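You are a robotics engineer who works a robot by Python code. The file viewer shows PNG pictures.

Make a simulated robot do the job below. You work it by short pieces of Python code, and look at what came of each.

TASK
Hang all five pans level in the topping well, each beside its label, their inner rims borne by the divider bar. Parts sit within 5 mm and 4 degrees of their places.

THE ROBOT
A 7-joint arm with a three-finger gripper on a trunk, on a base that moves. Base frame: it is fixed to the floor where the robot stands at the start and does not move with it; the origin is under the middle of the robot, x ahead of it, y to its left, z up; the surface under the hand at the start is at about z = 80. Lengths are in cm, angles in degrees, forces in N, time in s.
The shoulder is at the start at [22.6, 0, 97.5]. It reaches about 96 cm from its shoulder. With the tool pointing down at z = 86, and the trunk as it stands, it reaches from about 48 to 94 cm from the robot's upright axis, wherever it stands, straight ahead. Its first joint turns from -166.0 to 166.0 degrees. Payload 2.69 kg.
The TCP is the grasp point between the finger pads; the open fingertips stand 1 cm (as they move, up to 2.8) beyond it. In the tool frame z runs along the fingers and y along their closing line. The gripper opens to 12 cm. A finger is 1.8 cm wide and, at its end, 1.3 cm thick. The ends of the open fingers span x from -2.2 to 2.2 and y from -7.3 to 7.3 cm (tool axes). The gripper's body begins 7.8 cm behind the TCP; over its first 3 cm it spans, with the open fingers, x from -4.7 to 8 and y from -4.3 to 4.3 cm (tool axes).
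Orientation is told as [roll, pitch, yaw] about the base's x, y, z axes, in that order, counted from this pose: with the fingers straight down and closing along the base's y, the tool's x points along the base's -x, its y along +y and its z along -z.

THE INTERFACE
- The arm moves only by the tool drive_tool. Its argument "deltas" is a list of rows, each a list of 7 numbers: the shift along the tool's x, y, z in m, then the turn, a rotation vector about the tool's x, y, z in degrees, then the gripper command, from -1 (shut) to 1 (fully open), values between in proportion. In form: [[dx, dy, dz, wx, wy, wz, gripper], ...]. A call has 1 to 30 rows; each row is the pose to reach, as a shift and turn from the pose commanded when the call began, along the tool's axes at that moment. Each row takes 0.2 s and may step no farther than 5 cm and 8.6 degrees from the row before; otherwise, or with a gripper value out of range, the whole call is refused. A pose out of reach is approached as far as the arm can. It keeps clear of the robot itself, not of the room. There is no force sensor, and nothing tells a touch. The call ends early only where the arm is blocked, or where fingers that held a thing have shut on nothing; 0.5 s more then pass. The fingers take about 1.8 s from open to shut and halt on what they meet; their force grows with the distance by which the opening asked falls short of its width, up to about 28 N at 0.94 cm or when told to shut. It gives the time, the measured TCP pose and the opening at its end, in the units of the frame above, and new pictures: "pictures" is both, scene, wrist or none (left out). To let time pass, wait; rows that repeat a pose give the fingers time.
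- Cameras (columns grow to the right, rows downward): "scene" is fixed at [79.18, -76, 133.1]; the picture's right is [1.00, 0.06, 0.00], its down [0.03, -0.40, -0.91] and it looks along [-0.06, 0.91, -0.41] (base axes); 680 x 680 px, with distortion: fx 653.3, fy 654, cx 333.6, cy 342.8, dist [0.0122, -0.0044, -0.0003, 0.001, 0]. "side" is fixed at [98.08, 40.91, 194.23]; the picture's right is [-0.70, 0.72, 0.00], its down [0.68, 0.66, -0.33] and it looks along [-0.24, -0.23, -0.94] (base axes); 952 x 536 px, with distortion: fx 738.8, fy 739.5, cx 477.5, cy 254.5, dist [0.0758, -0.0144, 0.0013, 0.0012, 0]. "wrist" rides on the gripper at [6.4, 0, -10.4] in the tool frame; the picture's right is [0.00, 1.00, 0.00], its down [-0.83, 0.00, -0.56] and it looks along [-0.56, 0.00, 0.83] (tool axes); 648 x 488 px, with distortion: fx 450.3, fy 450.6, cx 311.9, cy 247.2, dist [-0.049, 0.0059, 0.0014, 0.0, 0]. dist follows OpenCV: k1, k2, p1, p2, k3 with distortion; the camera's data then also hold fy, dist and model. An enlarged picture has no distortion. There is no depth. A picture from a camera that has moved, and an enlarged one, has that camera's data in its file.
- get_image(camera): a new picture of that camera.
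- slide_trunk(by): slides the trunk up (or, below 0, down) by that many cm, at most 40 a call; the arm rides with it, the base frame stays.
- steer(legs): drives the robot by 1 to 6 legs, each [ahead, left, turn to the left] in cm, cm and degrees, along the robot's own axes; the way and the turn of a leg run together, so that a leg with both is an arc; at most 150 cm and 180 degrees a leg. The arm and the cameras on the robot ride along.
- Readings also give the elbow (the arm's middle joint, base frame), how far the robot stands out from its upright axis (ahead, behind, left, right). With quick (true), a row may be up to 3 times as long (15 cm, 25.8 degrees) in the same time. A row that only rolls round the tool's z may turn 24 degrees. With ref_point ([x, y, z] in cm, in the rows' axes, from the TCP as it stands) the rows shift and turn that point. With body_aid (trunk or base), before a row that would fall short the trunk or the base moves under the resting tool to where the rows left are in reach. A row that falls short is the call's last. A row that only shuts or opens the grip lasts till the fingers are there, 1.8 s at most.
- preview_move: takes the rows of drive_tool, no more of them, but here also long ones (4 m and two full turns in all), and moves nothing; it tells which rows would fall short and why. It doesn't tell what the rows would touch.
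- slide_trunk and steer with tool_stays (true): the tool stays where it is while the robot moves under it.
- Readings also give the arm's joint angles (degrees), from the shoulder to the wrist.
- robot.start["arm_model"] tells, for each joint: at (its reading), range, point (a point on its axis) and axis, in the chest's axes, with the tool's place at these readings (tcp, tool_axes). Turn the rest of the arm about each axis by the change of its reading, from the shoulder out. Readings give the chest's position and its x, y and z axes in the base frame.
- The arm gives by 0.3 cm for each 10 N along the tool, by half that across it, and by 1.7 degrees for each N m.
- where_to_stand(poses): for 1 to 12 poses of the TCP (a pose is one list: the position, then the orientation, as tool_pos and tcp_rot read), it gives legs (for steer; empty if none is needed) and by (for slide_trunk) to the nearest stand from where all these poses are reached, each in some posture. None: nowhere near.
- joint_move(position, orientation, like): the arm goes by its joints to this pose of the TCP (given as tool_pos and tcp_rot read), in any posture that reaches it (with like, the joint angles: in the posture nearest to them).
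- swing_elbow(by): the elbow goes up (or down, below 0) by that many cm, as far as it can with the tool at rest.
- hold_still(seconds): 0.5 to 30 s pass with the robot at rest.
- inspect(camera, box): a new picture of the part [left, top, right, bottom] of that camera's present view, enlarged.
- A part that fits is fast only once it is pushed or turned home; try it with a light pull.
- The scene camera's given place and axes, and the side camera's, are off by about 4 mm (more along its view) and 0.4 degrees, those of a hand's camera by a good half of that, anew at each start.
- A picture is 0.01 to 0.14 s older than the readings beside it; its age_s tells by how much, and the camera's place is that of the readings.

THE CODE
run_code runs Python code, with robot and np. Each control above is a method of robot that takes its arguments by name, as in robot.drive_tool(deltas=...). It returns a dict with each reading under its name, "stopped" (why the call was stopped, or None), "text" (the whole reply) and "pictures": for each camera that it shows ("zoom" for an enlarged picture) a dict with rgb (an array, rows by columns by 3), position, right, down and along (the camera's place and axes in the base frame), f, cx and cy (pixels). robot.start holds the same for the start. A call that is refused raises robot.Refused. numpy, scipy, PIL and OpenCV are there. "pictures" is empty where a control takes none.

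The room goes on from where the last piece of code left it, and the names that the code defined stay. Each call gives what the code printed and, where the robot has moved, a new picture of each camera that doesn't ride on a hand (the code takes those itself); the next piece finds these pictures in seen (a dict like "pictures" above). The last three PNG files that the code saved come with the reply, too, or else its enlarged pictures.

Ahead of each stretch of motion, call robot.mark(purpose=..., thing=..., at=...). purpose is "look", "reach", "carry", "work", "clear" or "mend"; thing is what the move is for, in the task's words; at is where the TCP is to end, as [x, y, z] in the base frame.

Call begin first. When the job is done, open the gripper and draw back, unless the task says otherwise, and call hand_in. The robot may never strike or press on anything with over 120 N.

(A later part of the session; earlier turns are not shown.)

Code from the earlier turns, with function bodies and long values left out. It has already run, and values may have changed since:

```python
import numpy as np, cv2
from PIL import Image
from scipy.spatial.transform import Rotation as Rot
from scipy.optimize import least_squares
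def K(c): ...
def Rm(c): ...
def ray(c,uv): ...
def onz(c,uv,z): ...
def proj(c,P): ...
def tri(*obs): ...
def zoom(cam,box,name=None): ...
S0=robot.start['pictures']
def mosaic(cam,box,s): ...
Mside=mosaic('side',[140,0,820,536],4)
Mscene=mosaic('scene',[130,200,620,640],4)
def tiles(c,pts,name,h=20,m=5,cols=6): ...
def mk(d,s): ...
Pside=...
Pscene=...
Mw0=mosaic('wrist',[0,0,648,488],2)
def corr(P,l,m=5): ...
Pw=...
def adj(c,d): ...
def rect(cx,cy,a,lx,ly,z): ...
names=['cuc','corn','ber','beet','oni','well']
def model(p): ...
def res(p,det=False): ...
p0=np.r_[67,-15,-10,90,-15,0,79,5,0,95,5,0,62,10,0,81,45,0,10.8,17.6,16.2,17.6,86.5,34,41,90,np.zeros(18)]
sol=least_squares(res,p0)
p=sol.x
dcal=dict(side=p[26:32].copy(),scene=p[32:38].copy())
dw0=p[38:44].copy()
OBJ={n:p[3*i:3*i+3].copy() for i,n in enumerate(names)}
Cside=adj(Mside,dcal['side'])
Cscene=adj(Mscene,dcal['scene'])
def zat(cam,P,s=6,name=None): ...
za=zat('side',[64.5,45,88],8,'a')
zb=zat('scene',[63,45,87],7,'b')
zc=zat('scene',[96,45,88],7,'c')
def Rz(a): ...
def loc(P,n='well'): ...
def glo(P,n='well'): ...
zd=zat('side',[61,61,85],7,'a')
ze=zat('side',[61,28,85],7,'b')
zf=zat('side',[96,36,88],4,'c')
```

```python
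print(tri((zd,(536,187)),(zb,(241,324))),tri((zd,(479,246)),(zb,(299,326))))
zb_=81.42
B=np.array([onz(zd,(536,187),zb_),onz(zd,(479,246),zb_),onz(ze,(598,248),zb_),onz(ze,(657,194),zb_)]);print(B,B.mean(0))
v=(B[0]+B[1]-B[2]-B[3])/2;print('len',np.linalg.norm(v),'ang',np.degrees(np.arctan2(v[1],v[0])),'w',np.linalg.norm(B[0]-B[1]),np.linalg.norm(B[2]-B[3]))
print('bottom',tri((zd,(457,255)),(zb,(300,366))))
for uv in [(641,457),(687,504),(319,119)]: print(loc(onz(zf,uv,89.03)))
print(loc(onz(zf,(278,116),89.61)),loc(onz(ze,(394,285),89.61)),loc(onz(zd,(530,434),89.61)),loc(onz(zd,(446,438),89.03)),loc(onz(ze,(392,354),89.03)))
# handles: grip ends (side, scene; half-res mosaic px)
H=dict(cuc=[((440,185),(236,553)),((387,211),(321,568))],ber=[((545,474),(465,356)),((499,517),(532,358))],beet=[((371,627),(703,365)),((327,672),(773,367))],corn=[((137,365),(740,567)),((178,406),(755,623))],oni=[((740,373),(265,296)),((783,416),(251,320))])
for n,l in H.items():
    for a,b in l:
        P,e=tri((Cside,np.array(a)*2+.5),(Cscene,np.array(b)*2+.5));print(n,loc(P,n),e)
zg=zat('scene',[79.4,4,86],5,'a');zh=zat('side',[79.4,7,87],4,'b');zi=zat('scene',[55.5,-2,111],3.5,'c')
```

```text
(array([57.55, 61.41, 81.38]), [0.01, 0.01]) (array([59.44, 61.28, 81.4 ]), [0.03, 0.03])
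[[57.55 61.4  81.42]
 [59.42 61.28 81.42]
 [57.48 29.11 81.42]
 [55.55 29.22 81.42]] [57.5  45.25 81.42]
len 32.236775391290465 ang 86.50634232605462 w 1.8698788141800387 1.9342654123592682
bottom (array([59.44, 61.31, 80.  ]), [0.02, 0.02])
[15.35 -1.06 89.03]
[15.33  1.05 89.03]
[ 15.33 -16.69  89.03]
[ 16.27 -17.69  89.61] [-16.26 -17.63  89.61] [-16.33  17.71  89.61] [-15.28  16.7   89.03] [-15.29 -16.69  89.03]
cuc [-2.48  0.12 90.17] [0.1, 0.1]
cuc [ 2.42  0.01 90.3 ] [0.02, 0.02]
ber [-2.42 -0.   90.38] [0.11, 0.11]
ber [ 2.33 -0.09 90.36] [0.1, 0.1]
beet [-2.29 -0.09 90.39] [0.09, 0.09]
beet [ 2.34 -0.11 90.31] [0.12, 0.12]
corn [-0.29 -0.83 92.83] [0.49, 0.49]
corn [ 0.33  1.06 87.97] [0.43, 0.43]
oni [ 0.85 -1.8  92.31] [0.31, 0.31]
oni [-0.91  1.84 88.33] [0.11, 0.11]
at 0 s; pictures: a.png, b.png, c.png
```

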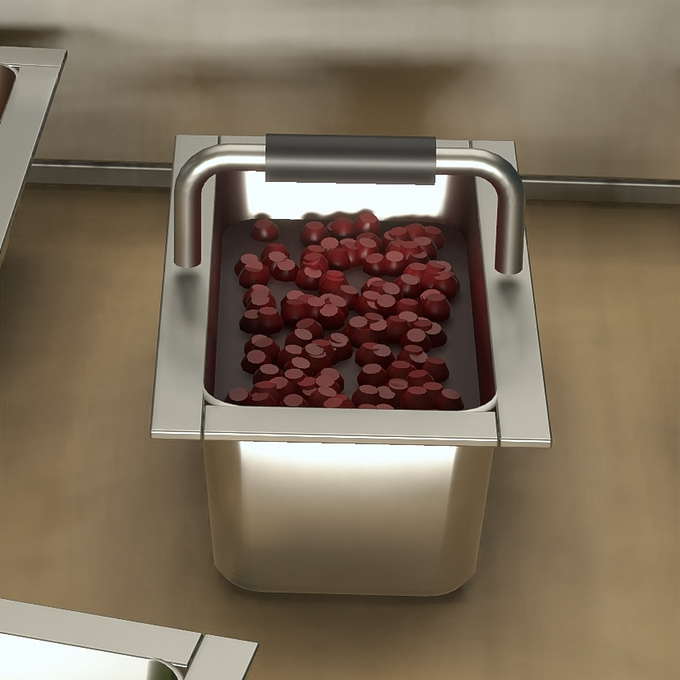

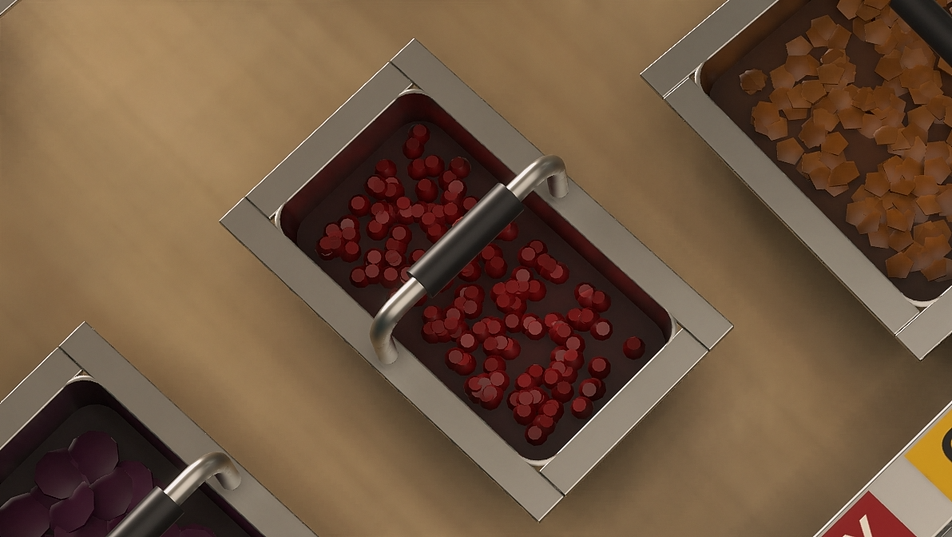

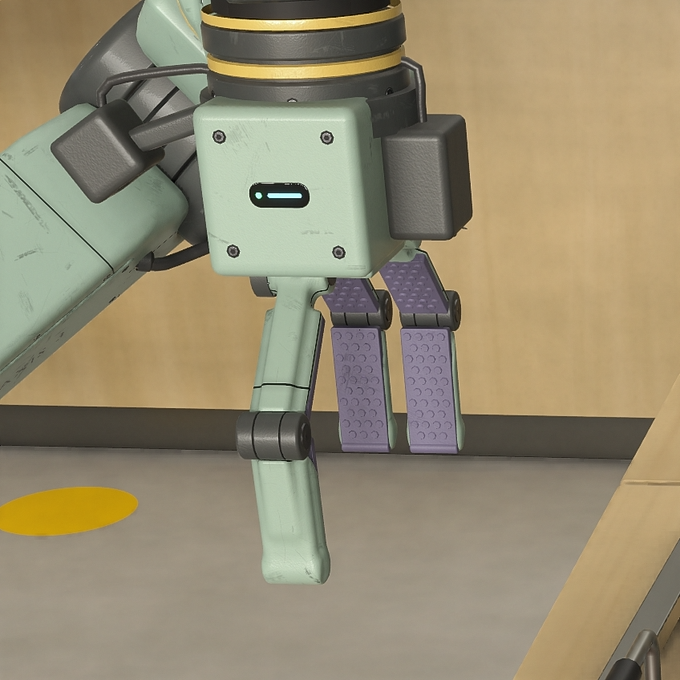

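```python
OBJ['bar']=np.array([57.5,45.25,86.51])
SL=dict(corn=(-10.8,-8.8),ber=(0,-8.8),beet=(10.8,-8.8),cuc=(-8.1,8.8),oni=(8.1,8.8),bar=(0,0))
for yb in (86.5,-93.5):
  for yc in (90,-90):
    for yo in (86.8,-93.2):
        py=dict(bar=yb,corn=yc,oni=yo,cuc=-12.9,ber=1,beet=2.1)
        poses=[[*OBJ[n][:2],83 if n=='bar' else 91.5,0,0,py[n]] for n in SL]+[[*glo([*SL[n],0])[:2],100,0,0,-.7] for n in SL]
        r=robot.where_to_stand(poses=[[float(x) for x in q] for q in poses]);print(yb,yc,yo,r['text'][:300])
for uv in [(484,54),(768,283),(1345,805)]: print(onz(Cside,np.array(uv)*2,80))
for uv in [(10,622),(390,1060)]: print(onz(Cside,np.array(uv)*2,80))
```

```text
86.5 90 86.8 legs: [[30.0, 15.0, 0.0], [0.0, 0.0, 30.0]]
by: -10.0
86.5 90 -93.2 legs: [[30.0, 22.5, 0.0]]
by: -10.0
86.5 -90 86.8 legs: [[30.0, 15.0, 0.0], [0.0, 0.0, 30.0]]
by: -10.0
86.5 -90 -93.2 legs: [[30.0, 22.5, 0.0]]
by: -10.0
-93.5 90 86.8 legs: [[30.0, 15.0, 0.0], [0.0, 0.0, 30.0]]
by: -10.0
-93.5 90 -93.2 legs: [[30.0, 22.5, 0.0]]
by: -10.0
-93.5 -90 86.8 legs: [[30.0, 15.0, 0.0], [0.0, 0.0, 30.0]]
by: -10.0
-93.5 -90 -93.2 legs: [[30.0, 22.5, 0.0]]
by: -10.0
[ 50.02 -30.11  80.  ]
[49.    4.59 80.  ]
[50.83 66.84 80.  ]
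[113.32 -18.02  80.  ]
[114.21  27.99  80.  ]
at 0 s; pictures: scene, side
```

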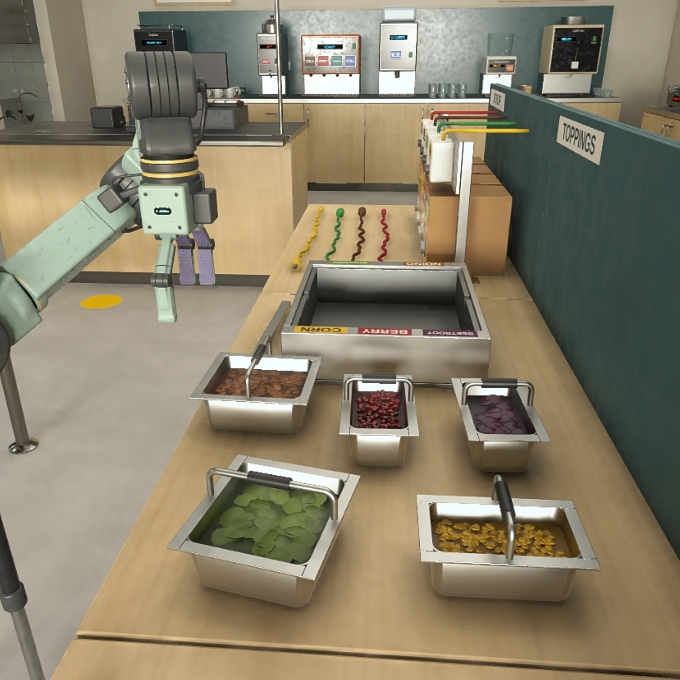

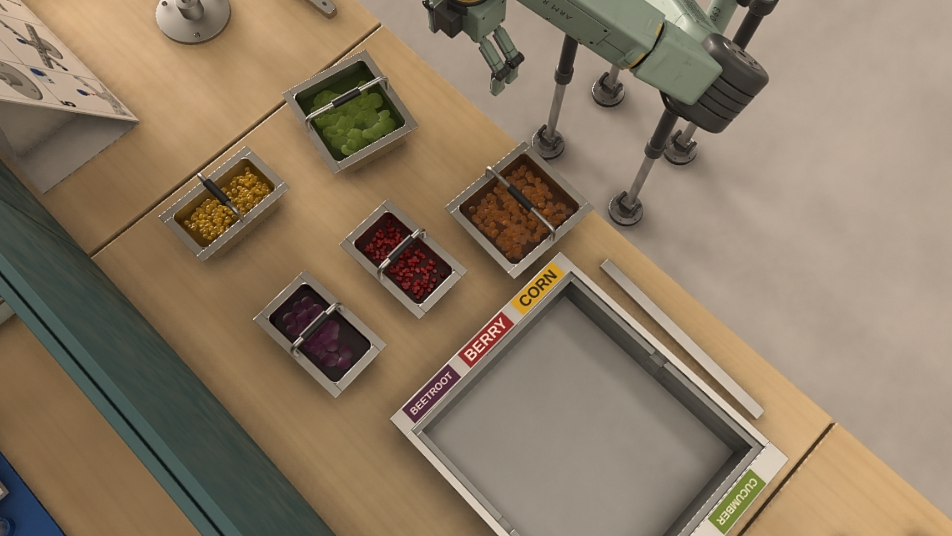

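```python
R0=np.diag([-1.,1,-1])
def Rt(rpy): return Rot.from_euler('xyz',rpy,degrees=True).as_matrix()@R0
ST=robot.start
def g(w): return float(np.clip(w/6-1,-1,1))
def rows_for(poses,st=None):
    st=st or ST;P=np.array(st['tool_pos']);R=Rt(st['tcp_rot']);out=[]
    for q in poses:
        out.append([*(R.T@(np.array(q[:3])-P)/100),*np.degrees(Rot.from_matrix(R.T@Rt(q[3:6])).as_rotvec()),g(q[6])])
    return [[float(x) for x in r] for r in out]
def test(stand,n,yaw):
    o=OBJ[n];s=glo([*SL[n],0]);zg_=83.1 if n=='bar' else 91.7;zt=97 if n=='bar' else 105;zp=90.7 if n=='bar' else 94.3
    cur=np.array(ST['tool_pos'])+stand
    L=[[75,35,102,0],[o[0],o[1],zg_+8,yaw],[o[0],o[1],zg_,yaw],[o[0],o[1],zt,yaw],[s[0],s[1],zt-1,0],[s[0],s[1],zp,0]]
    r=robot.preview_move(deltas=rows_for([[*(np.array(q[:3])-stand),0,0,q[3],5] for q in L]))
    return r
r=test(np.array([14,15,0]),'oni',86.8);print(r)
for stand in ([14,15,0],[14,15,5]):
    for n,y in [('bar',86.5),('bar',-93.5),('oni',86.8),('oni',-93.2),('corn',90),('corn',-90),('cuc',-13),('beet',2)]:
        print(stand,n,y,test(np.array(stand),n,y)['text'][:330].replace('\n',' | '))
```

```text
{'stopped': None, 'text': 'would fall short: row 5, 6 (row 5: joint 6, 7 at its end (1 is at the shoulder); short by 5.8 cm and 11.0 degrees; another posture of the arm reaches the last pose; with body_aid the robot looks for a place from which the rows are in reach)', 'would fall short': 'row 5, 6 (row 5: joint 6, 7 at its end (1 is at the shoulder); short by 5.8 cm and 11.0 degrees; another posture of the arm reaches the last pose; with body_aid the robot looks for a place from which the rows are in reach)', 'pictures': {}}
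[14, 15, 0] bar 86.5 every row is in reach
[14, 15, 0] bar -93.5 would fall short: row 2, 3, 4, 5 (row 2: joint 6, 7 at its end (1 is at the shoulder); short by 17.8 cm and 72.0 degrees; another posture of the arm reaches the last pose; with body_aid the robot looks for a place from which the rows are in reach)
[14, 15, 0] oni 86.8 would fall short: row 5, 6 (row 5: joint 6, 7 at its end (1 is at the shoulder); short by 5.8 cm and 11.0 degrees; another posture of the arm reaches the last pose; with body_aid the robot looks for a place from which the rows are in reach)
[14, 15, 0] oni -93.2 would fall short: row 2, 3, 4, 5, 6 (row 2: joint 6, 7 at its end (1 is at the shoulder); short by 12.7 cm and 47.0 degrees; another posture of the arm reaches the last pose; with body_aid the robot looks for a place from which the rows are in reach)
[14, 15, 0] corn 90 would fall short: row 4 (row 4: joint 6 at its end (1 is at the shoulder); short by 1.0 cm and 0.0 degrees; another posture of the arm reaches the last pose; with body_aid the robot looks for a place from which the rows are in reach)
[14, 15, 0] corn -90 would fall short: row 2, 3, 4, 5 (row 2: joint 6, 7 at its end (1 is at the shoulder); short by 21.4 cm and 34.0 degrees; another posture of the arm reaches the last pose; with body_aid the robot looks for a place from which the rows are in reach)
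[14, 15, 0] cuc -13 would fall short: row 5, 6 (row 5: joint 6, 7 at its end (1 is at the shoulder); short by 7.0 cm and 1.0 degrees; another posture of the arm reaches the last pose; with body_aid the robot looks for a place from which the rows are in reach)
[14, 15, 0] beet 2 every row is in reach
[14, 15, 5] bar 86.5 every row is in reach
[14, 15, 5] bar -93.5 would fall short: row 2, 3, 4, 5 (row 2: joint 6, 7 at its end (1 is at the shoulder); short by 17.5 cm and 71.0 degrees; another posture of the arm reaches the last pose; with body_aid the robot looks for a place from which the rows are in reach)
[14, 15, 5] oni 86.8 would fall short: row 5, 6 (row 5: joint 6, 7 at its end (1 is at the shoulder); short by 4.8 cm and 9.0 degrees; another posture of the arm reaches the last pose; with body_aid the robot looks for a place from which the rows are in reach)
[14, 15, 5] oni -93.2 would fall short: row 2, 3, 4, 5, 6 (row 2: joint 6, 7 at its end (1 is at the shoulder); short by 11.3 cm and 42.0 degrees; another posture of the arm reaches the last pose; with body_aid the robot looks for a place from which the rows are in reach)
[14, 15, 5] corn 90 every row is in reach
[14, 15, 5] corn -90 would fall short: row 2, 3, 4, 5 (row 2: joint 6, 7 at its end (1 is at the shoulder); short by 19.9 cm and 31.0 degrees; another posture of the arm reaches the last pose; with body_aid the robot looks for a place from which the rows are in reach)
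[14, 15, 5] cuc -13 would fall short: row 5, 6 (row 5: joint 6, 7 at its end (1 is at the shoulder); short by 4.9 cm and 0.0 degrees; another posture of the arm reaches the last pose; with body_aid the robot looks for a place from which the rows are in reach)
[14, 15, 5] beet 2 every row is in reach
at 0 s; pictures: scene, side
```

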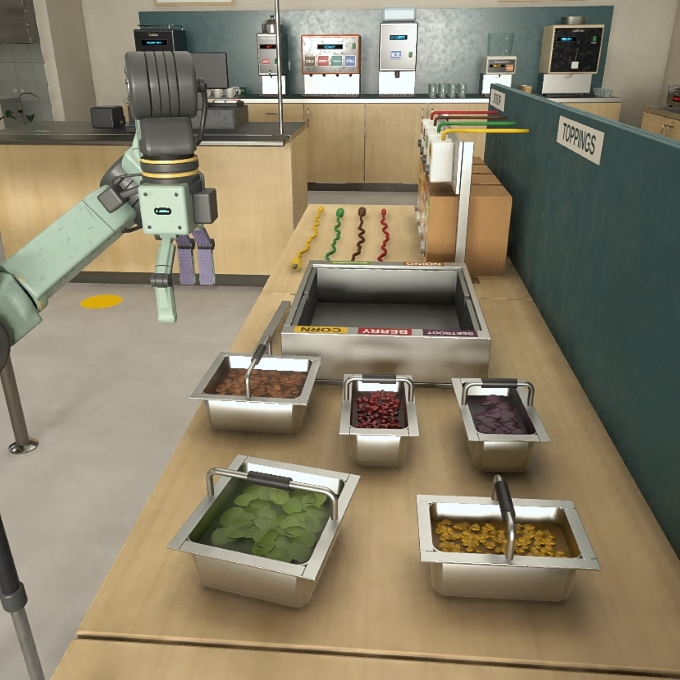

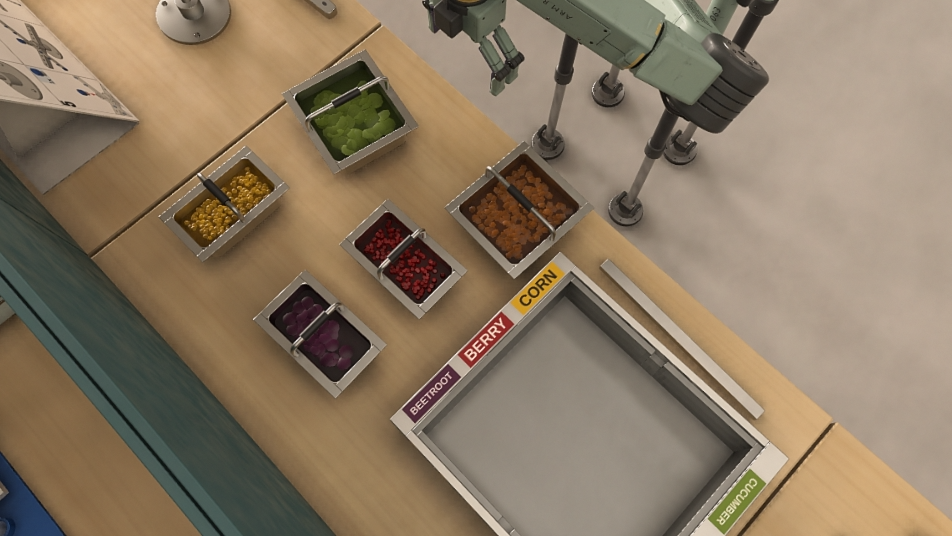

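```python
for uv in [(548,143),(626,208),(608,92),(680,148)]: print(onz(adj(S0['side'],dcal['side']),uv,1))
def test(stand,n,yaw):
    o=OBJ[n];s=glo([*SL[n],0]);zg_=83.1 if n=='bar' else 91.7;zt=97 if n=='bar' else 105;zp=90.7 if n=='bar' else 94.3
    L=[[60,44,100,86],[75,35,104,179],[o[0],o[1],zg_+8,yaw],[o[0],o[1],zg_,yaw],[o[0],o[1],zt,yaw],[s[0],s[1],zt,179],[s[0],s[1],zp,179]]
    return robot.preview_move(deltas=rows_for([[*(np.array(q[:3])-stand),0,0,q[3],5] for q in L]))
for stand in ([12,14,5],[14,14,5],[10,14,6]):
    for n,y in [('bar',86.5),('oni',86.8),('corn',90),('cuc',167),('beet',182),('ber',181)]:
        print(stand,n,y,test(np.array(stand),n,y)['text'][:230].replace('\n',' | '))
```

```text
[ 10.53 -15.07   1.  ]
[10.33 14.55  1.  ]
[-14.39 -13.71   1.  ]
[-14.8   13.43   1.  ]
[12, 14, 5] bar 86.5 every row is in reach
[12, 14, 5] oni 86.8 every row is in reach
[12, 14, 5] corn 90 every row is in reach
[12, 14, 5] cuc 167 every row is in reach
[12, 14, 5] beet 182 would fall short: row 3, 4, 5, 6 (row 3: joint 6, 7 at its end (1 is at the shoulder); short by 14.3 cm and 143.0 degrees; another posture of the arm reaches the last pose; with body_aid the robot looks for a place from which the 
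[12, 14, 5] ber 181 would fall short: row 3, 4, 5, 6 (row 3: joint 6, 7 at its end (1 is at the shoulder); short by 10.3 cm and 130.0 degrees; another posture of the arm reaches the last pose; with body_aid the robot looks for a place from which the 
[14, 14, 5] bar 86.5 every row is in reach
[14, 14, 5] oni 86.8 every row is in reach
[14, 14, 5] corn 90 every row is in reach
[14, 14, 5] cuc 167 every row is in reach
[14, 14, 5] beet 182 would fall short: row 3, 4, 5, 6 (row 3: joint 6, 7 at its end (1 is at the shoulder); short by 14.0 cm and 140.0 degrees; another posture of the arm reaches the last pose; with body_aid the robot looks for a place from which the 
[14, 14, 5] ber 181 would fall short: row 3, 4, 5, 6 (row 3: joint 6, 7 at its end (1 is at the shoulder); short by 10.2 cm and 128.0 degrees; another posture of the arm reaches the last pose; with body_aid the robot looks for a place from which the 
[10, 14, 6] bar 86.5 every row is in reach
[10, 14, 6] oni 86.8 would fall short: row 6 (row 6: the arm is stretched; short by 0.9 cm and 2.0 degrees; another posture of the arm reaches the last pose; with body_aid the robot looks for a place from which the rows are in reach)
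[10, 14, 6] corn 90 would fall short: row 5 (row 5: the arm is stretched; short by 2.3 cm and 0.0 degrees; another posture of the arm reaches the last pose; with body_aid the robot looks for a place from which the rows are in reach)
[10, 14, 6] cuc 167 every row is in reach
[10, 14, 6] beet 182 would fall short: row 3, 4, 5, 6 (row 3: joint 6, 7 at its end (1 is at the shoulder); short by 14.4 cm and 145.0 degrees; another posture of the arm reaches the last pose; with body_aid the robot looks for a place from which the 
[10, 14, 6] ber 181 would fall short: row 3, 4, 5, 6 (row 3: joint 6, 7 at its end (1 is at the shoulder); short by 10.6 cm and 133.0 degrees; another posture of the arm reaches the last pose; with body_aid the robot looks for a place from which the
at 0 s; pictures: scene, side
```

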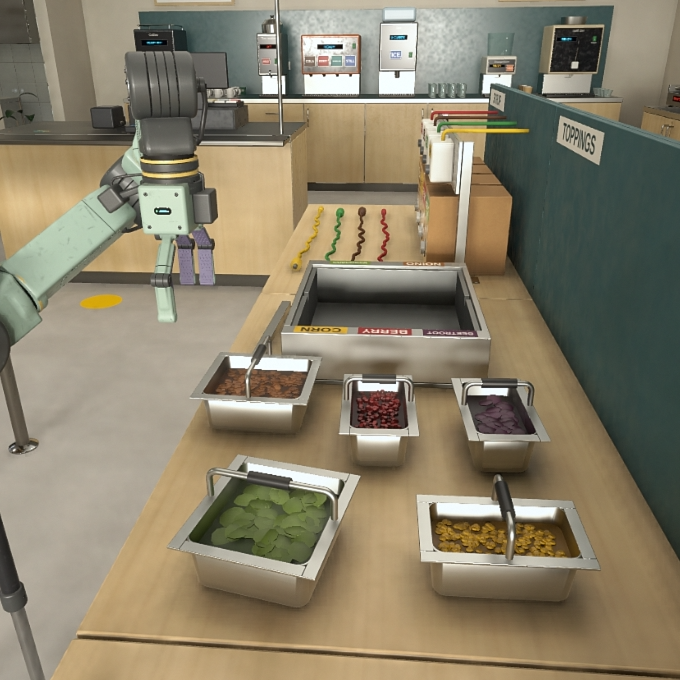

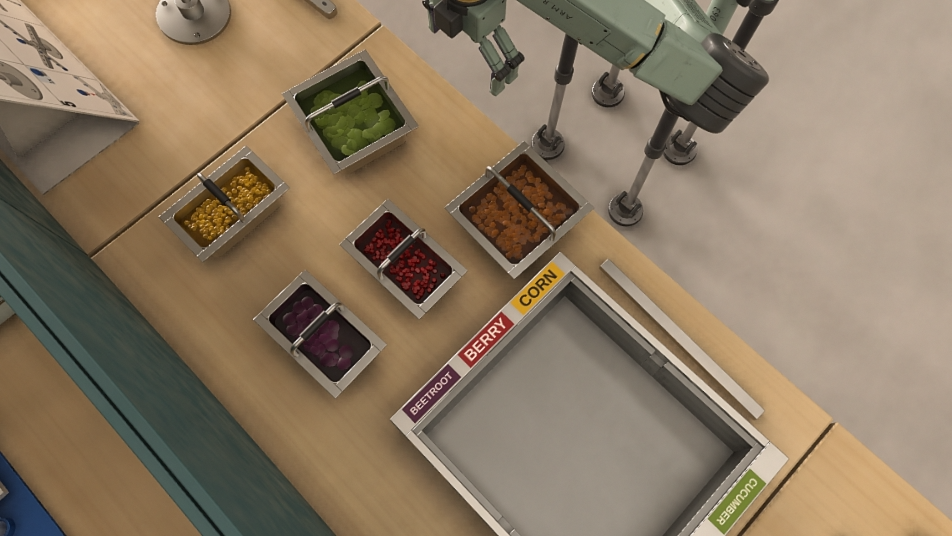

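```python
def show(r):
    global ST; ST=r
    print({k:r[k] for k in('stopped','clock','tool_pos','tcp_rot','width','joint angles','elbow','robot x, y, heading','chest position') if k in r})
robot.mark(purpose='reach',thing='divider bar',at=[57.5,45.25,83.1])
show(robot.steer(legs=[[15,14,0]]))
show(robot.slide_trunk(by=5));print(ST['text'])
```

```text
{'stopped': None, 'clock': 1.8, 'tool_pos': [70.41, 11.82, 105.76], 'tcp_rot': [-0.1, -0.1, 0.0], 'width': 11.99, 'joint angles': [-60.3, 112.1, 50.9, 112.5, 51.6, 113.3, 111.6], 'elbow': [55.97, 40.94, 113.15], 'robot x, y, heading': [14.94, 14.19, 0.0], 'chest position': [27.49, 13.86, 97.53]}
{'stopped': None, 'clock': 3.1, 'tool_pos': [70.52, 12.01, 110.77], 'tcp_rot': [-0.1, -0.1, 0.0], 'width': 11.99, 'joint angles': [-60.3, 111.9, 51.0, 112.8, 51.7, 113.1, 111.6], 'elbow': [56.17, 40.87, 117.97], 'robot x, y, heading': [14.99, 14.23, 0.0], 'chest position': [27.59, 14.02, 102.58]}
clock: 3.1
tool_pos: [70.52, 12.01, 110.77]
tcp_rot: [-0.1, -0.1, 0.0]
width: 11.99
joint angles: [-60.3, 111.9, 51.0, 112.8, 51.7, 113.1, 111.6]
elbow: [56.17, 40.87, 117.97]
trunk travel left (down, up): [-60.2, 1.1]
robot x, y, heading: [14.99, 14.23, 0.0]
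stands out: [60.2, 30.6, 33.6, 30.6]
chest position: [27.59, 14.02, 102.58]
chest axes: [[1.0, 0.0001, -0.0002], [-0.0001, 1.0, 0.0], [0.0002, 0.0, 1.0]]
at 3 s; pictures: scene, side
```

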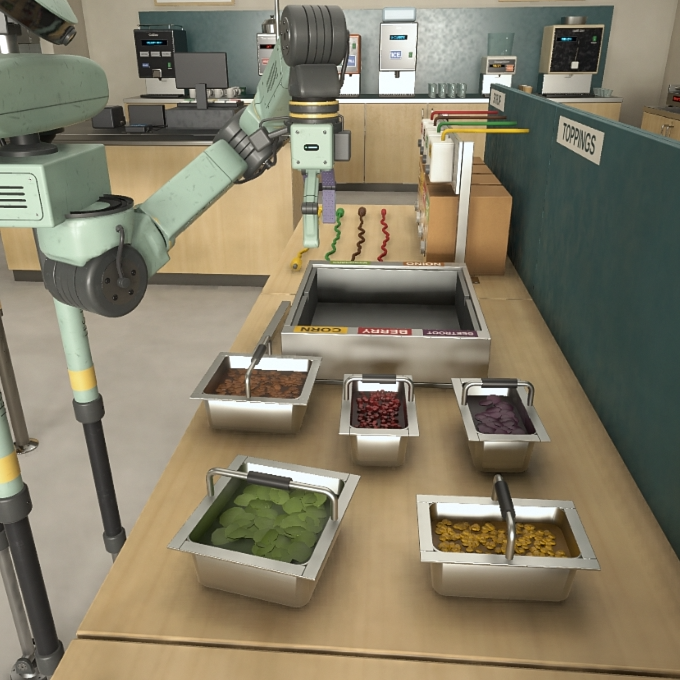

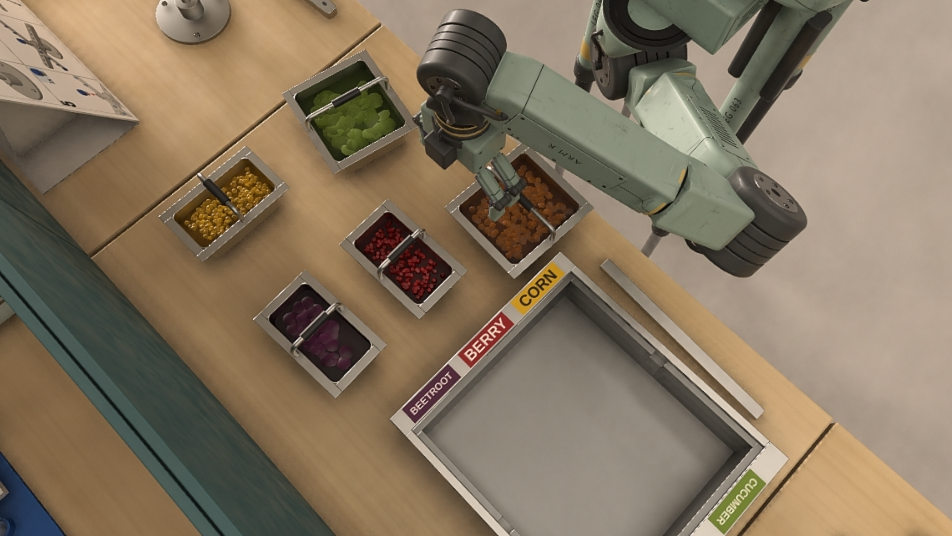

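```python
CMD=np.array([70.5,11.95,110.78,-0.05,-0.05,0.0,12.])
def plan(wps,start=None,v=4.0,w=8.0,acc=1.6,blend=5.0):
    # waypoints [x,y,z,roll,pitch,yaw,width]; rounded corners, eased speed
    W=[np.array(CMD if start is None else start,float)]+[np.array(q,float) for q in wps];pts=[W[0]]
    bl=blend if hasattr(blend,'__len__') else [blend]*len(W)
    for i in range(1,len(W)-1):
        a,b,c=W[i-1:i+2];la=np.linalg.norm((b-a)[:3])+1e-9;lc=np.linalg.norm((c-b)[:3])+1e-9
        A=b+(a-b)*min(.5,bl[i-1]/la);C=b+(c-b)*min(.5,bl[i-1]/lc)
        pts+=[(1-t)**2*A+2*t*(1-t)*b+t*t*C for t in np.linspace(0,1,15)]
    pts=np.array(pts+[W[-1]]);d=np.diff(pts,axis=0)
    s=np.r_[0,np.cumsum(np.maximum(np.linalg.norm(d[:,:3],axis=1),np.linalg.norm(d[:,3:6],axis=1)*v/w)+1e-9)]
    n=1
    while True:
        k=np.arange(n);st=np.minimum(v,np.minimum((k+.7)*acc,(n-k-.5)*acc*.8))
        if st.sum()>=s[-1]: break
        n+=1
    u=np.cumsum(st)*s[-1]/st.sum()
    return np.array([np.interp(u,s,pts[:,j]) for j in range(7)]).T
def cmdst(): return dict(tool_pos=CMD[:3],tcp_rot=CMD[3:6])
LOG=[]
def run(path,pictures='none'):
    global CMD
    assert len(path)<=30,len(path)
    rows=rows_for(path,cmdst());pv=robot.preview_move(deltas=rows)['text']
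    if 'every row is in reach' not in pv: print('PREVIEW',pv);raise RuntimeError(pv)
    r=robot.drive_tool(deltas=rows,pictures=pictures);CMD=np.array(path[-1]);show(r);LOG.append((CMD.copy(),r['tool_pos'],r['tcp_rot']))
    print('rows',len(path),'err',np.array(r['tool_pos'])-CMD[:3],(np.array(r['tcp_rot'])-CMD[3:6]+180)%360-180)
    if r['stopped']: print(r['text']);raise RuntimeError('stopped')
    return r
W1=robot.get_image(camera='wrist')['pictures']['wrist']
robot.mark(purpose='reach',thing='divider bar',at=[57.5,45.25,83.1])
r=run(plan([[57.5,45.25,99,0,0,86.5,4.5],[57.5,45.25,88,0,0,86.5,4.5]]),'wrist')
W2=r['pictures']['wrist'];Image.fromarray(W2['rgb']).resize((1296,976),Image.BICUBIC).save('a.png')
za=zat('side',[57.5,45.25,86],5,'b');zb=zat('scene',[57.5,45.25,88],6,'c')
```

```text
{'stopped': None, 'clock': 6.7, 'tool_pos': [57.42, 45.28, 88.06], 'tcp_rot': [0.1, 0.1, 86.4], 'width': 4.51, 'joint angles': [-119.3, 86.4, 72.2, 127.3, 81.8, 106.3, 84.9], 'elbow': [22.74, 47.03, 101.03], 'robot x, y, heading': [14.98, 14.23, 0.0], 'chest position': [27.49, 13.98, 102.16]}
rows 16 err [-0.08  0.03  0.06] [ 0.1  0.1 -0.1]
at 7 s; pictures: scene, side, a.png, b.png, c.png
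```

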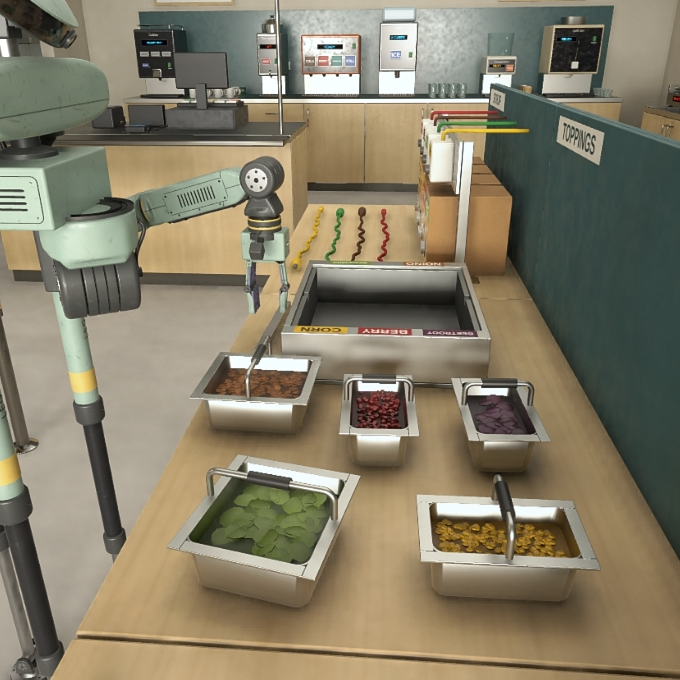

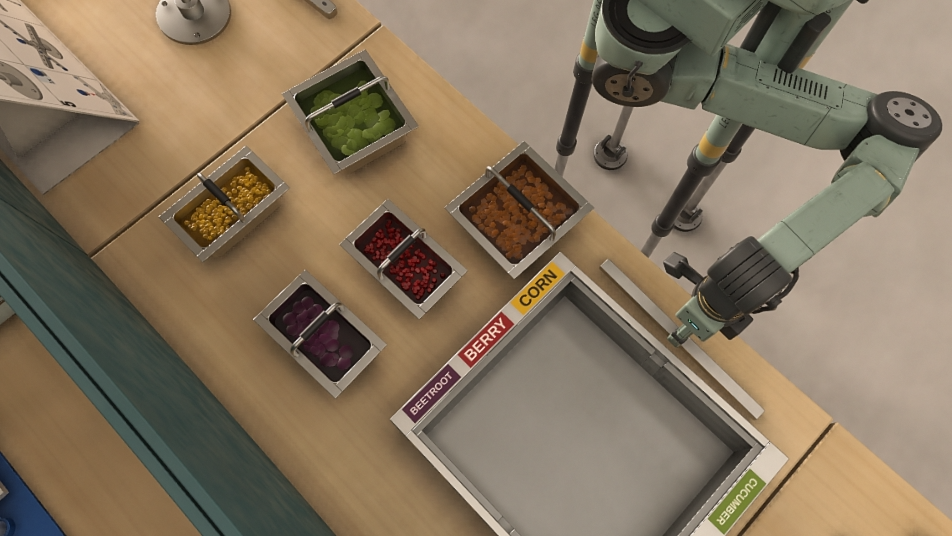

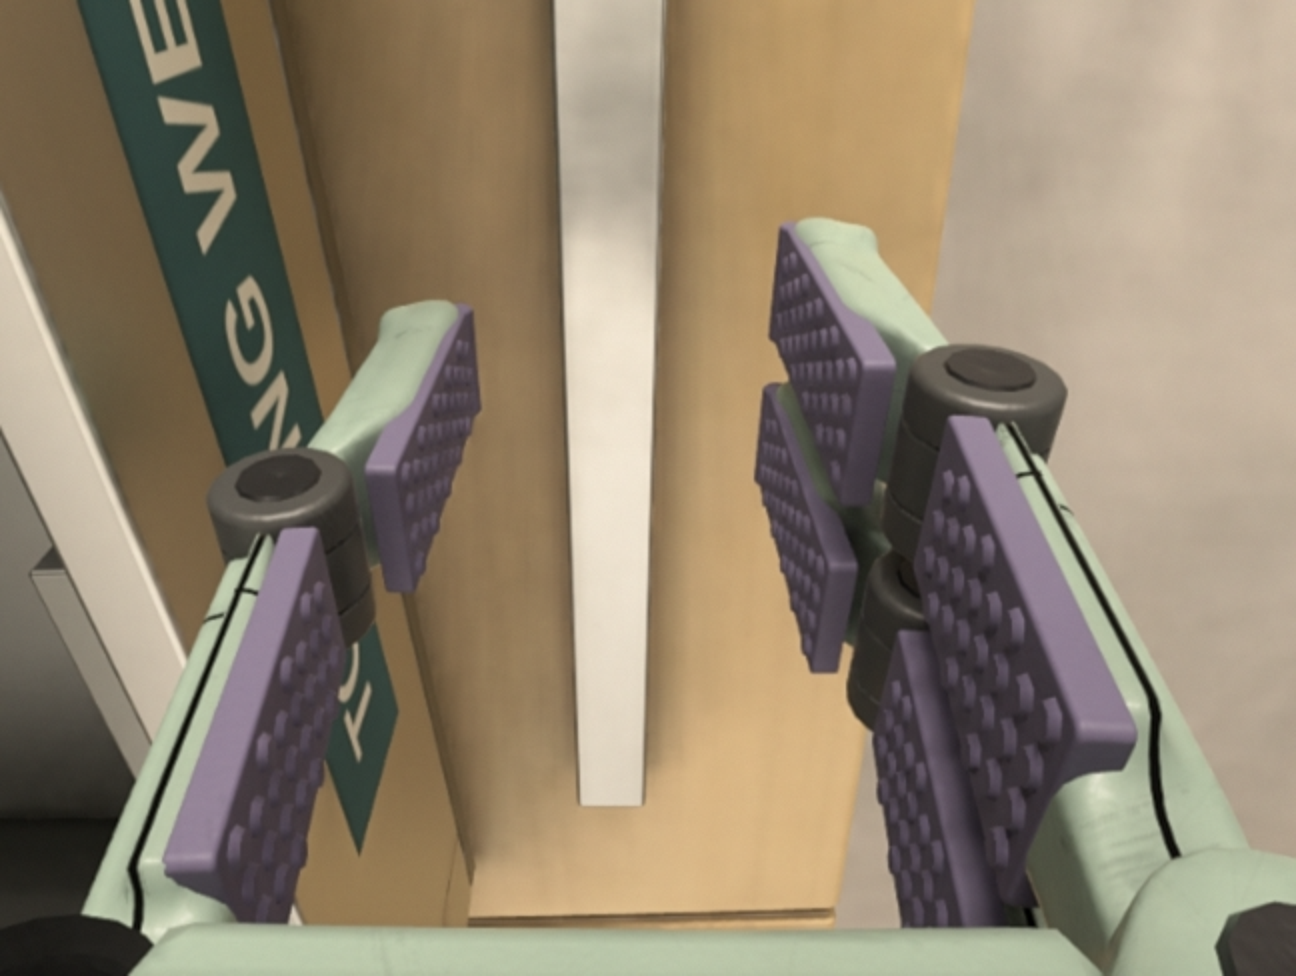

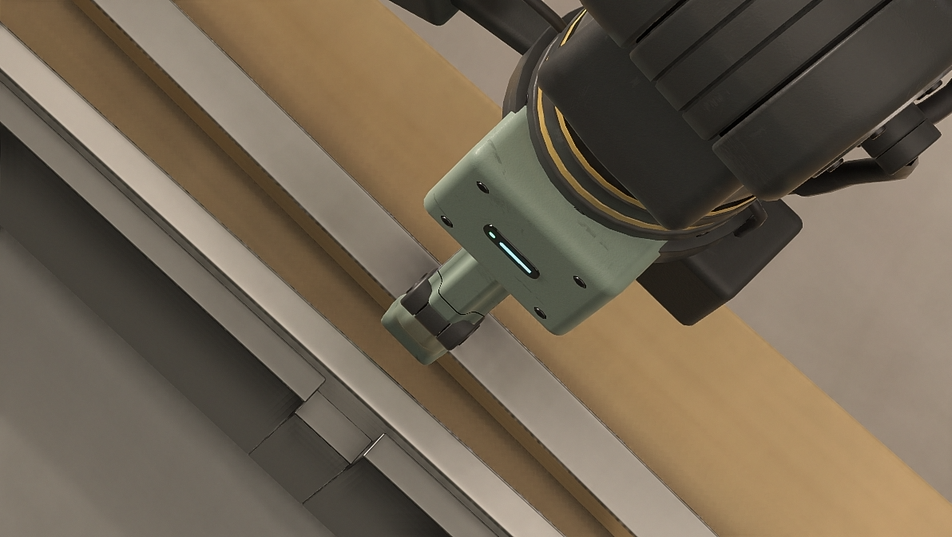

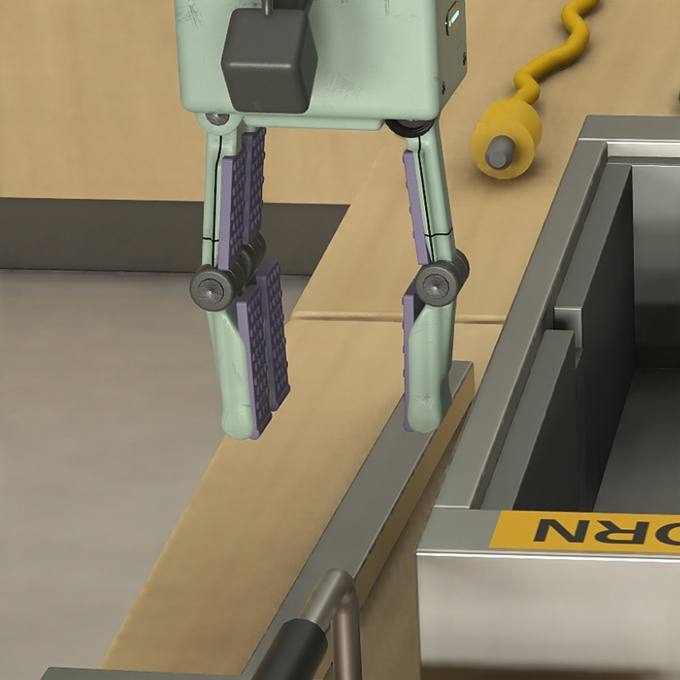

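```python
def onplane(c,uv,P,n):
    o,d=ray(c,uv);return o+d*np.dot(np.array(P)-o,n)/np.dot(d,n)
def tool(P,st=None):
    st=st or ST;return (np.array(P)-st['tool_pos'])@Rt(st['tcp_rot'])
h=lambda u,v:((u-.5)/2,(v-.5)/2)
print('cam in tool',tool(W2['position']),Rm(W2)@Rt(ST['tcp_rot']))
for uv in [(579,806),(645,806),(553,2),(666,2)]:
    P=onz(W2,h(*uv),81.4);print(P,loc(P,'bar'),tool(P))
R=Rt(ST['tcp_rot']);T=np.array(ST['tool_pos'])
print('tips wrist',[tool(onplane(W2,h(*uv),T+R[:,2]*2.75,R[:,2])) for uv in [(473,305),(481,410),(780,225),(769,335),(764,385),(755,480)]])
print('tips scene',tool(onplane(zb,(257,439),T+R[:,0]*2.2,R[:,0])),tool(onplane(zb,(404,431),T+R[:,0]*.9,R[:,0])))
print('notch from wrist',loc(onz(W2,h(31,572),89.03)))
print('screws',[tool(tri((za,a),(zb,b))[0]) for a,b in [((446,221),(443,88)),((540,313),(464,58))]])
```

```text
cam in tool [  6.37  -0.03 -10.34] [[ 0.01  1.    0.  ]
 [-0.83  0.01 -0.56]
 [-0.56  0.    0.83]]
[59.69 61.19 81.4 ] [16.04 -1.22 81.4 ] [-16.03  -1.28   6.63]
[57.74 61.3  81.4 ] [16.03  0.74 81.4 ] [-16.02   0.68   6.63]
[58.34 40.21 81.4 ] [-4.98 -1.14 81.4 ] [ 4.99 -1.25  6.67]
[56.44 40.32 81.4 ] [-4.98  0.76 81.4 ] [5.   0.65 6.67]
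tips wrist [array([ 1.13, -2.35,  2.75]), array([-0.7 , -2.37,  2.75]), array([2.4 , 2.25, 2.75]), array([0.66, 2.25, 2.75]), array([-0.21,  2.25,  2.75]), array([-2.04,  2.26,  2.75])]
tips scene [2.2  2.5  2.78] [ 0.9  -2.16  2.78]
notch from wrist [-15.05   0.92  89.03]
screws [array([ 1.8 , -4.06, -9.28]), array([-1.63, -4.06, -9.28])]
at 7 s; pictures: none, as the robot has not moved
```

```python
pa=plan([[57.75,45.3,83.1,0,0,86.5,3.4]],v=2.5)
pa=np.vstack([pa,[*pa[-1,:6],0]])
r=run(pa,'wrist');W3=r['pictures']['wrist'];Image.fromarray(W3['rgb']).resize((1296,976),Image.BICUBIC).save('a.png')
za=zat('side',[57.5,45.25,83],2.5,'b');zb=zat('scene',[57.5,45.25,85],6,'c')
```

```text
{'stopped': None, 'clock': 8.7, 'tool_pos': [57.66, 45.26, 83.18], 'tcp_rot': [0.1, 0.2, 86.4], 'width': 2.01, 'joint angles': [-119.9, 80.5, 78.2, 128.7, 89.9, 105.1, 85.7], 'elbow': [22.65, 46.54, 97.38], 'robot x, y, heading': [14.98, 14.23, 0.0], 'chest position': [27.6, 13.95, 102.61]}
rows 5 err [-0.09 -0.04  0.08] [ 0.1  0.2 -0.1]
at 9 s; pictures: scene, side, a.png, b.png, c.png
```

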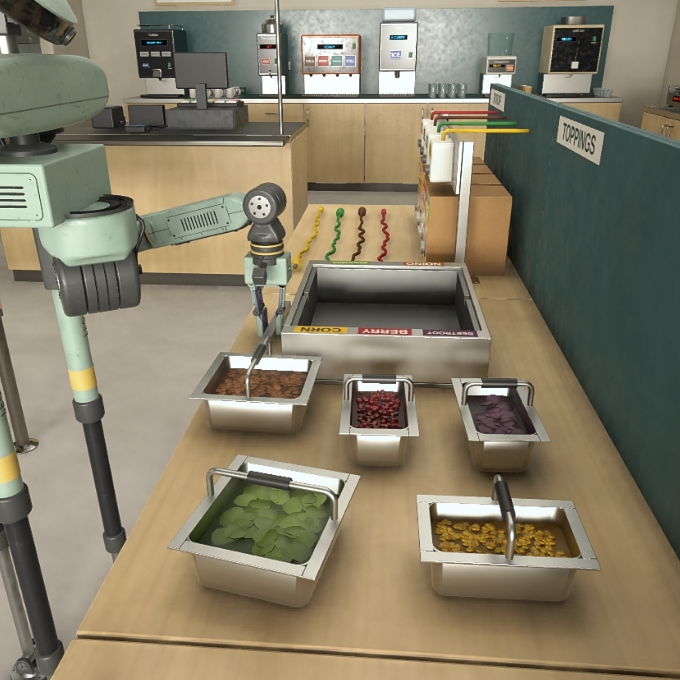

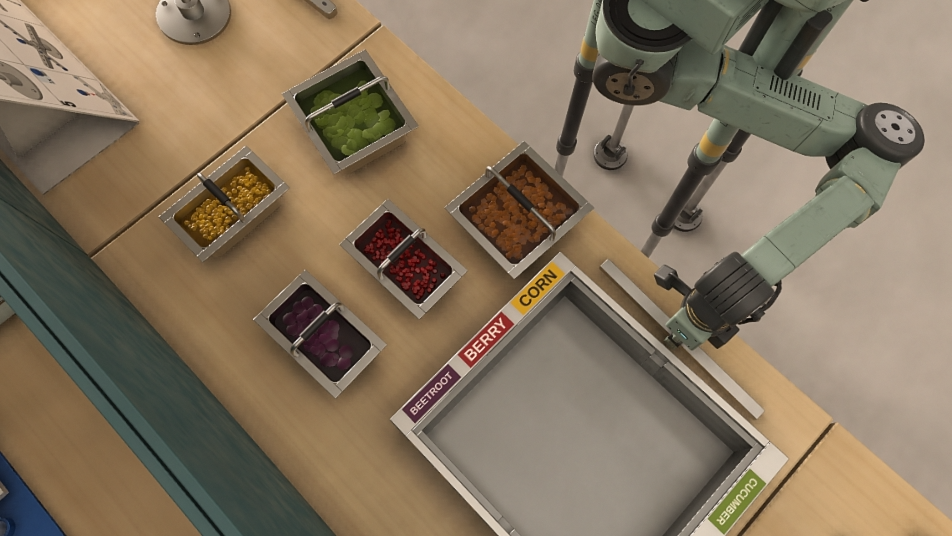

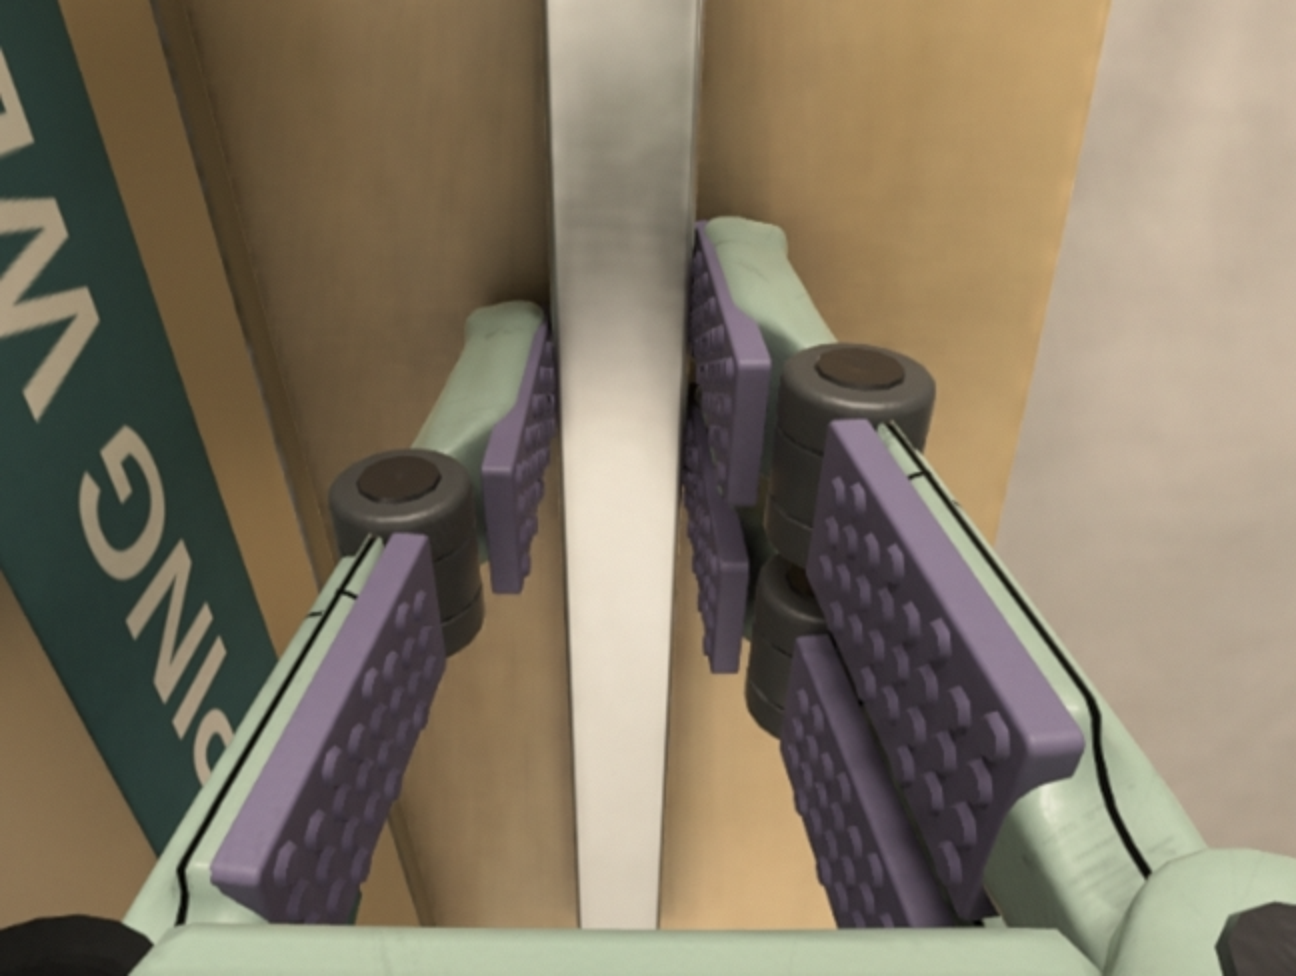

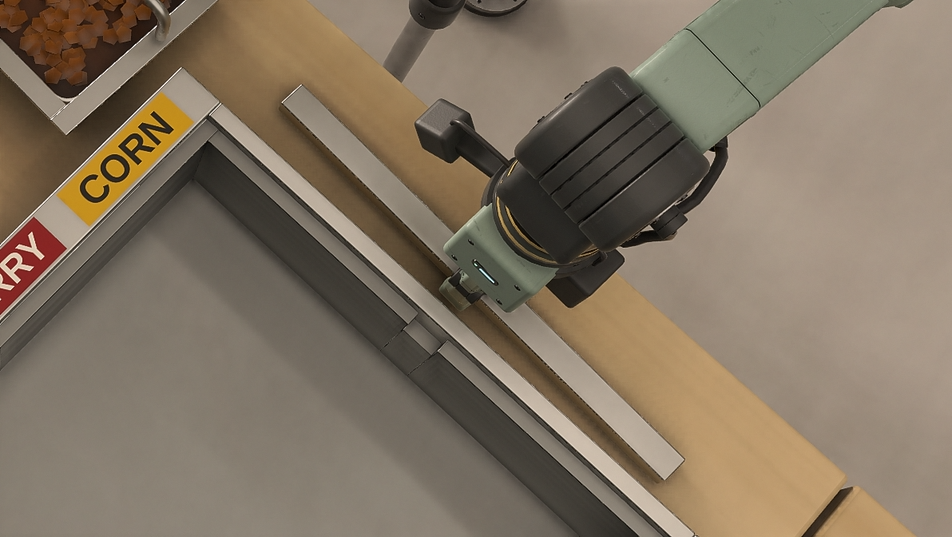

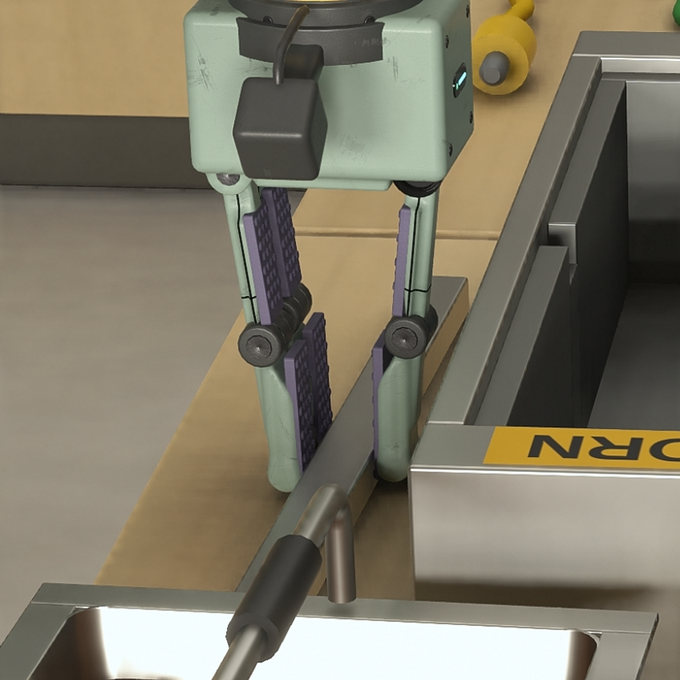

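```python
robot.mark(purpose='carry',thing='divider bar',at=[80.8,44.85,90.75])
r=run(plan([[57.75,45.3,97.5,0,0,86.5,0],[80.78,44.86,97,0,0,179.27,0],[80.78,44.86,93.3,0,0,179.27,0]],blend=3.5),'wrist')
W4=r['pictures']['wrist'];Image.fromarray(W4['rgb']).save('a.png')
za=zat('side',[80.5,45,90],2.5,'b');zb=zat('scene',[80.5,45,90],3,'c')
```

```text
{'stopped': 'stopped in row 6: the held thing left the tool; the commanded pose is now the measured one', 'clock': 10.2, 'tool_pos': [61.27, 45.27, 97.52], 'tcp_rot': [0.4, 0.1, 100.0], 'width': 0.02, 'joint angles': [-115.6, 106.7, 70.4, 117.4, 65.7, 99.1, 73.4], 'elbow': [25.74, 46.07, 113.99], 'robot x, y, heading': [14.99, 14.23, 0.0], 'chest position': [27.63, 13.95, 102.62]}
rows 18 err [-19.51   0.41   4.22] [  0.4    0.1  -79.27]
clock: 10.2
tool_pos: [61.27, 45.27, 97.52]
tcp_rot: [0.4, 0.1, 100.0]
width: 0.02
joint angles: [-115.6, 106.7, 70.4, 117.4, 65.7, 99.1, 73.4]
elbow: [25.74, 46.07, 113.99]
joints allow a turn about the tool's z of: [100.0, -20.0]
trunk travel left (down, up): [-60.3, 1.0]
robot x, y, heading: [14.99, 14.23, 0.0]
stands out: [50.9, 30.6, 39.9, 30.6]
chest position: [27.63, 13.95, 102.62]
chest axes: [[1.0, 0.0001, -0.0003], [-0.0001, 1.0, 0.0], [0.0003, 0.0, 1.0]]
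stopped in row 6: the held thing left the tool; the commanded pose is now the measured one
Traceback (most recent call last):
  File "code16", line 3, in <module>
    r=run(plan([[57.75,45.3,97.5,0,0,86.5,0],[80.78,44.86,97,0,0,179.27,0],[80.78,44.86,93.3,0,0,179.27,0]],blend=3.5),'wrist')
  File "code13", line 29, in run
    if r['stopped']: print(r['text']);raise RuntimeError('stopped')
                                      ^^^^^^^^^^^^^^^^^^^^^^^^^^^^^
RuntimeError: stopped
at 10 s; pictures: scene, side
```

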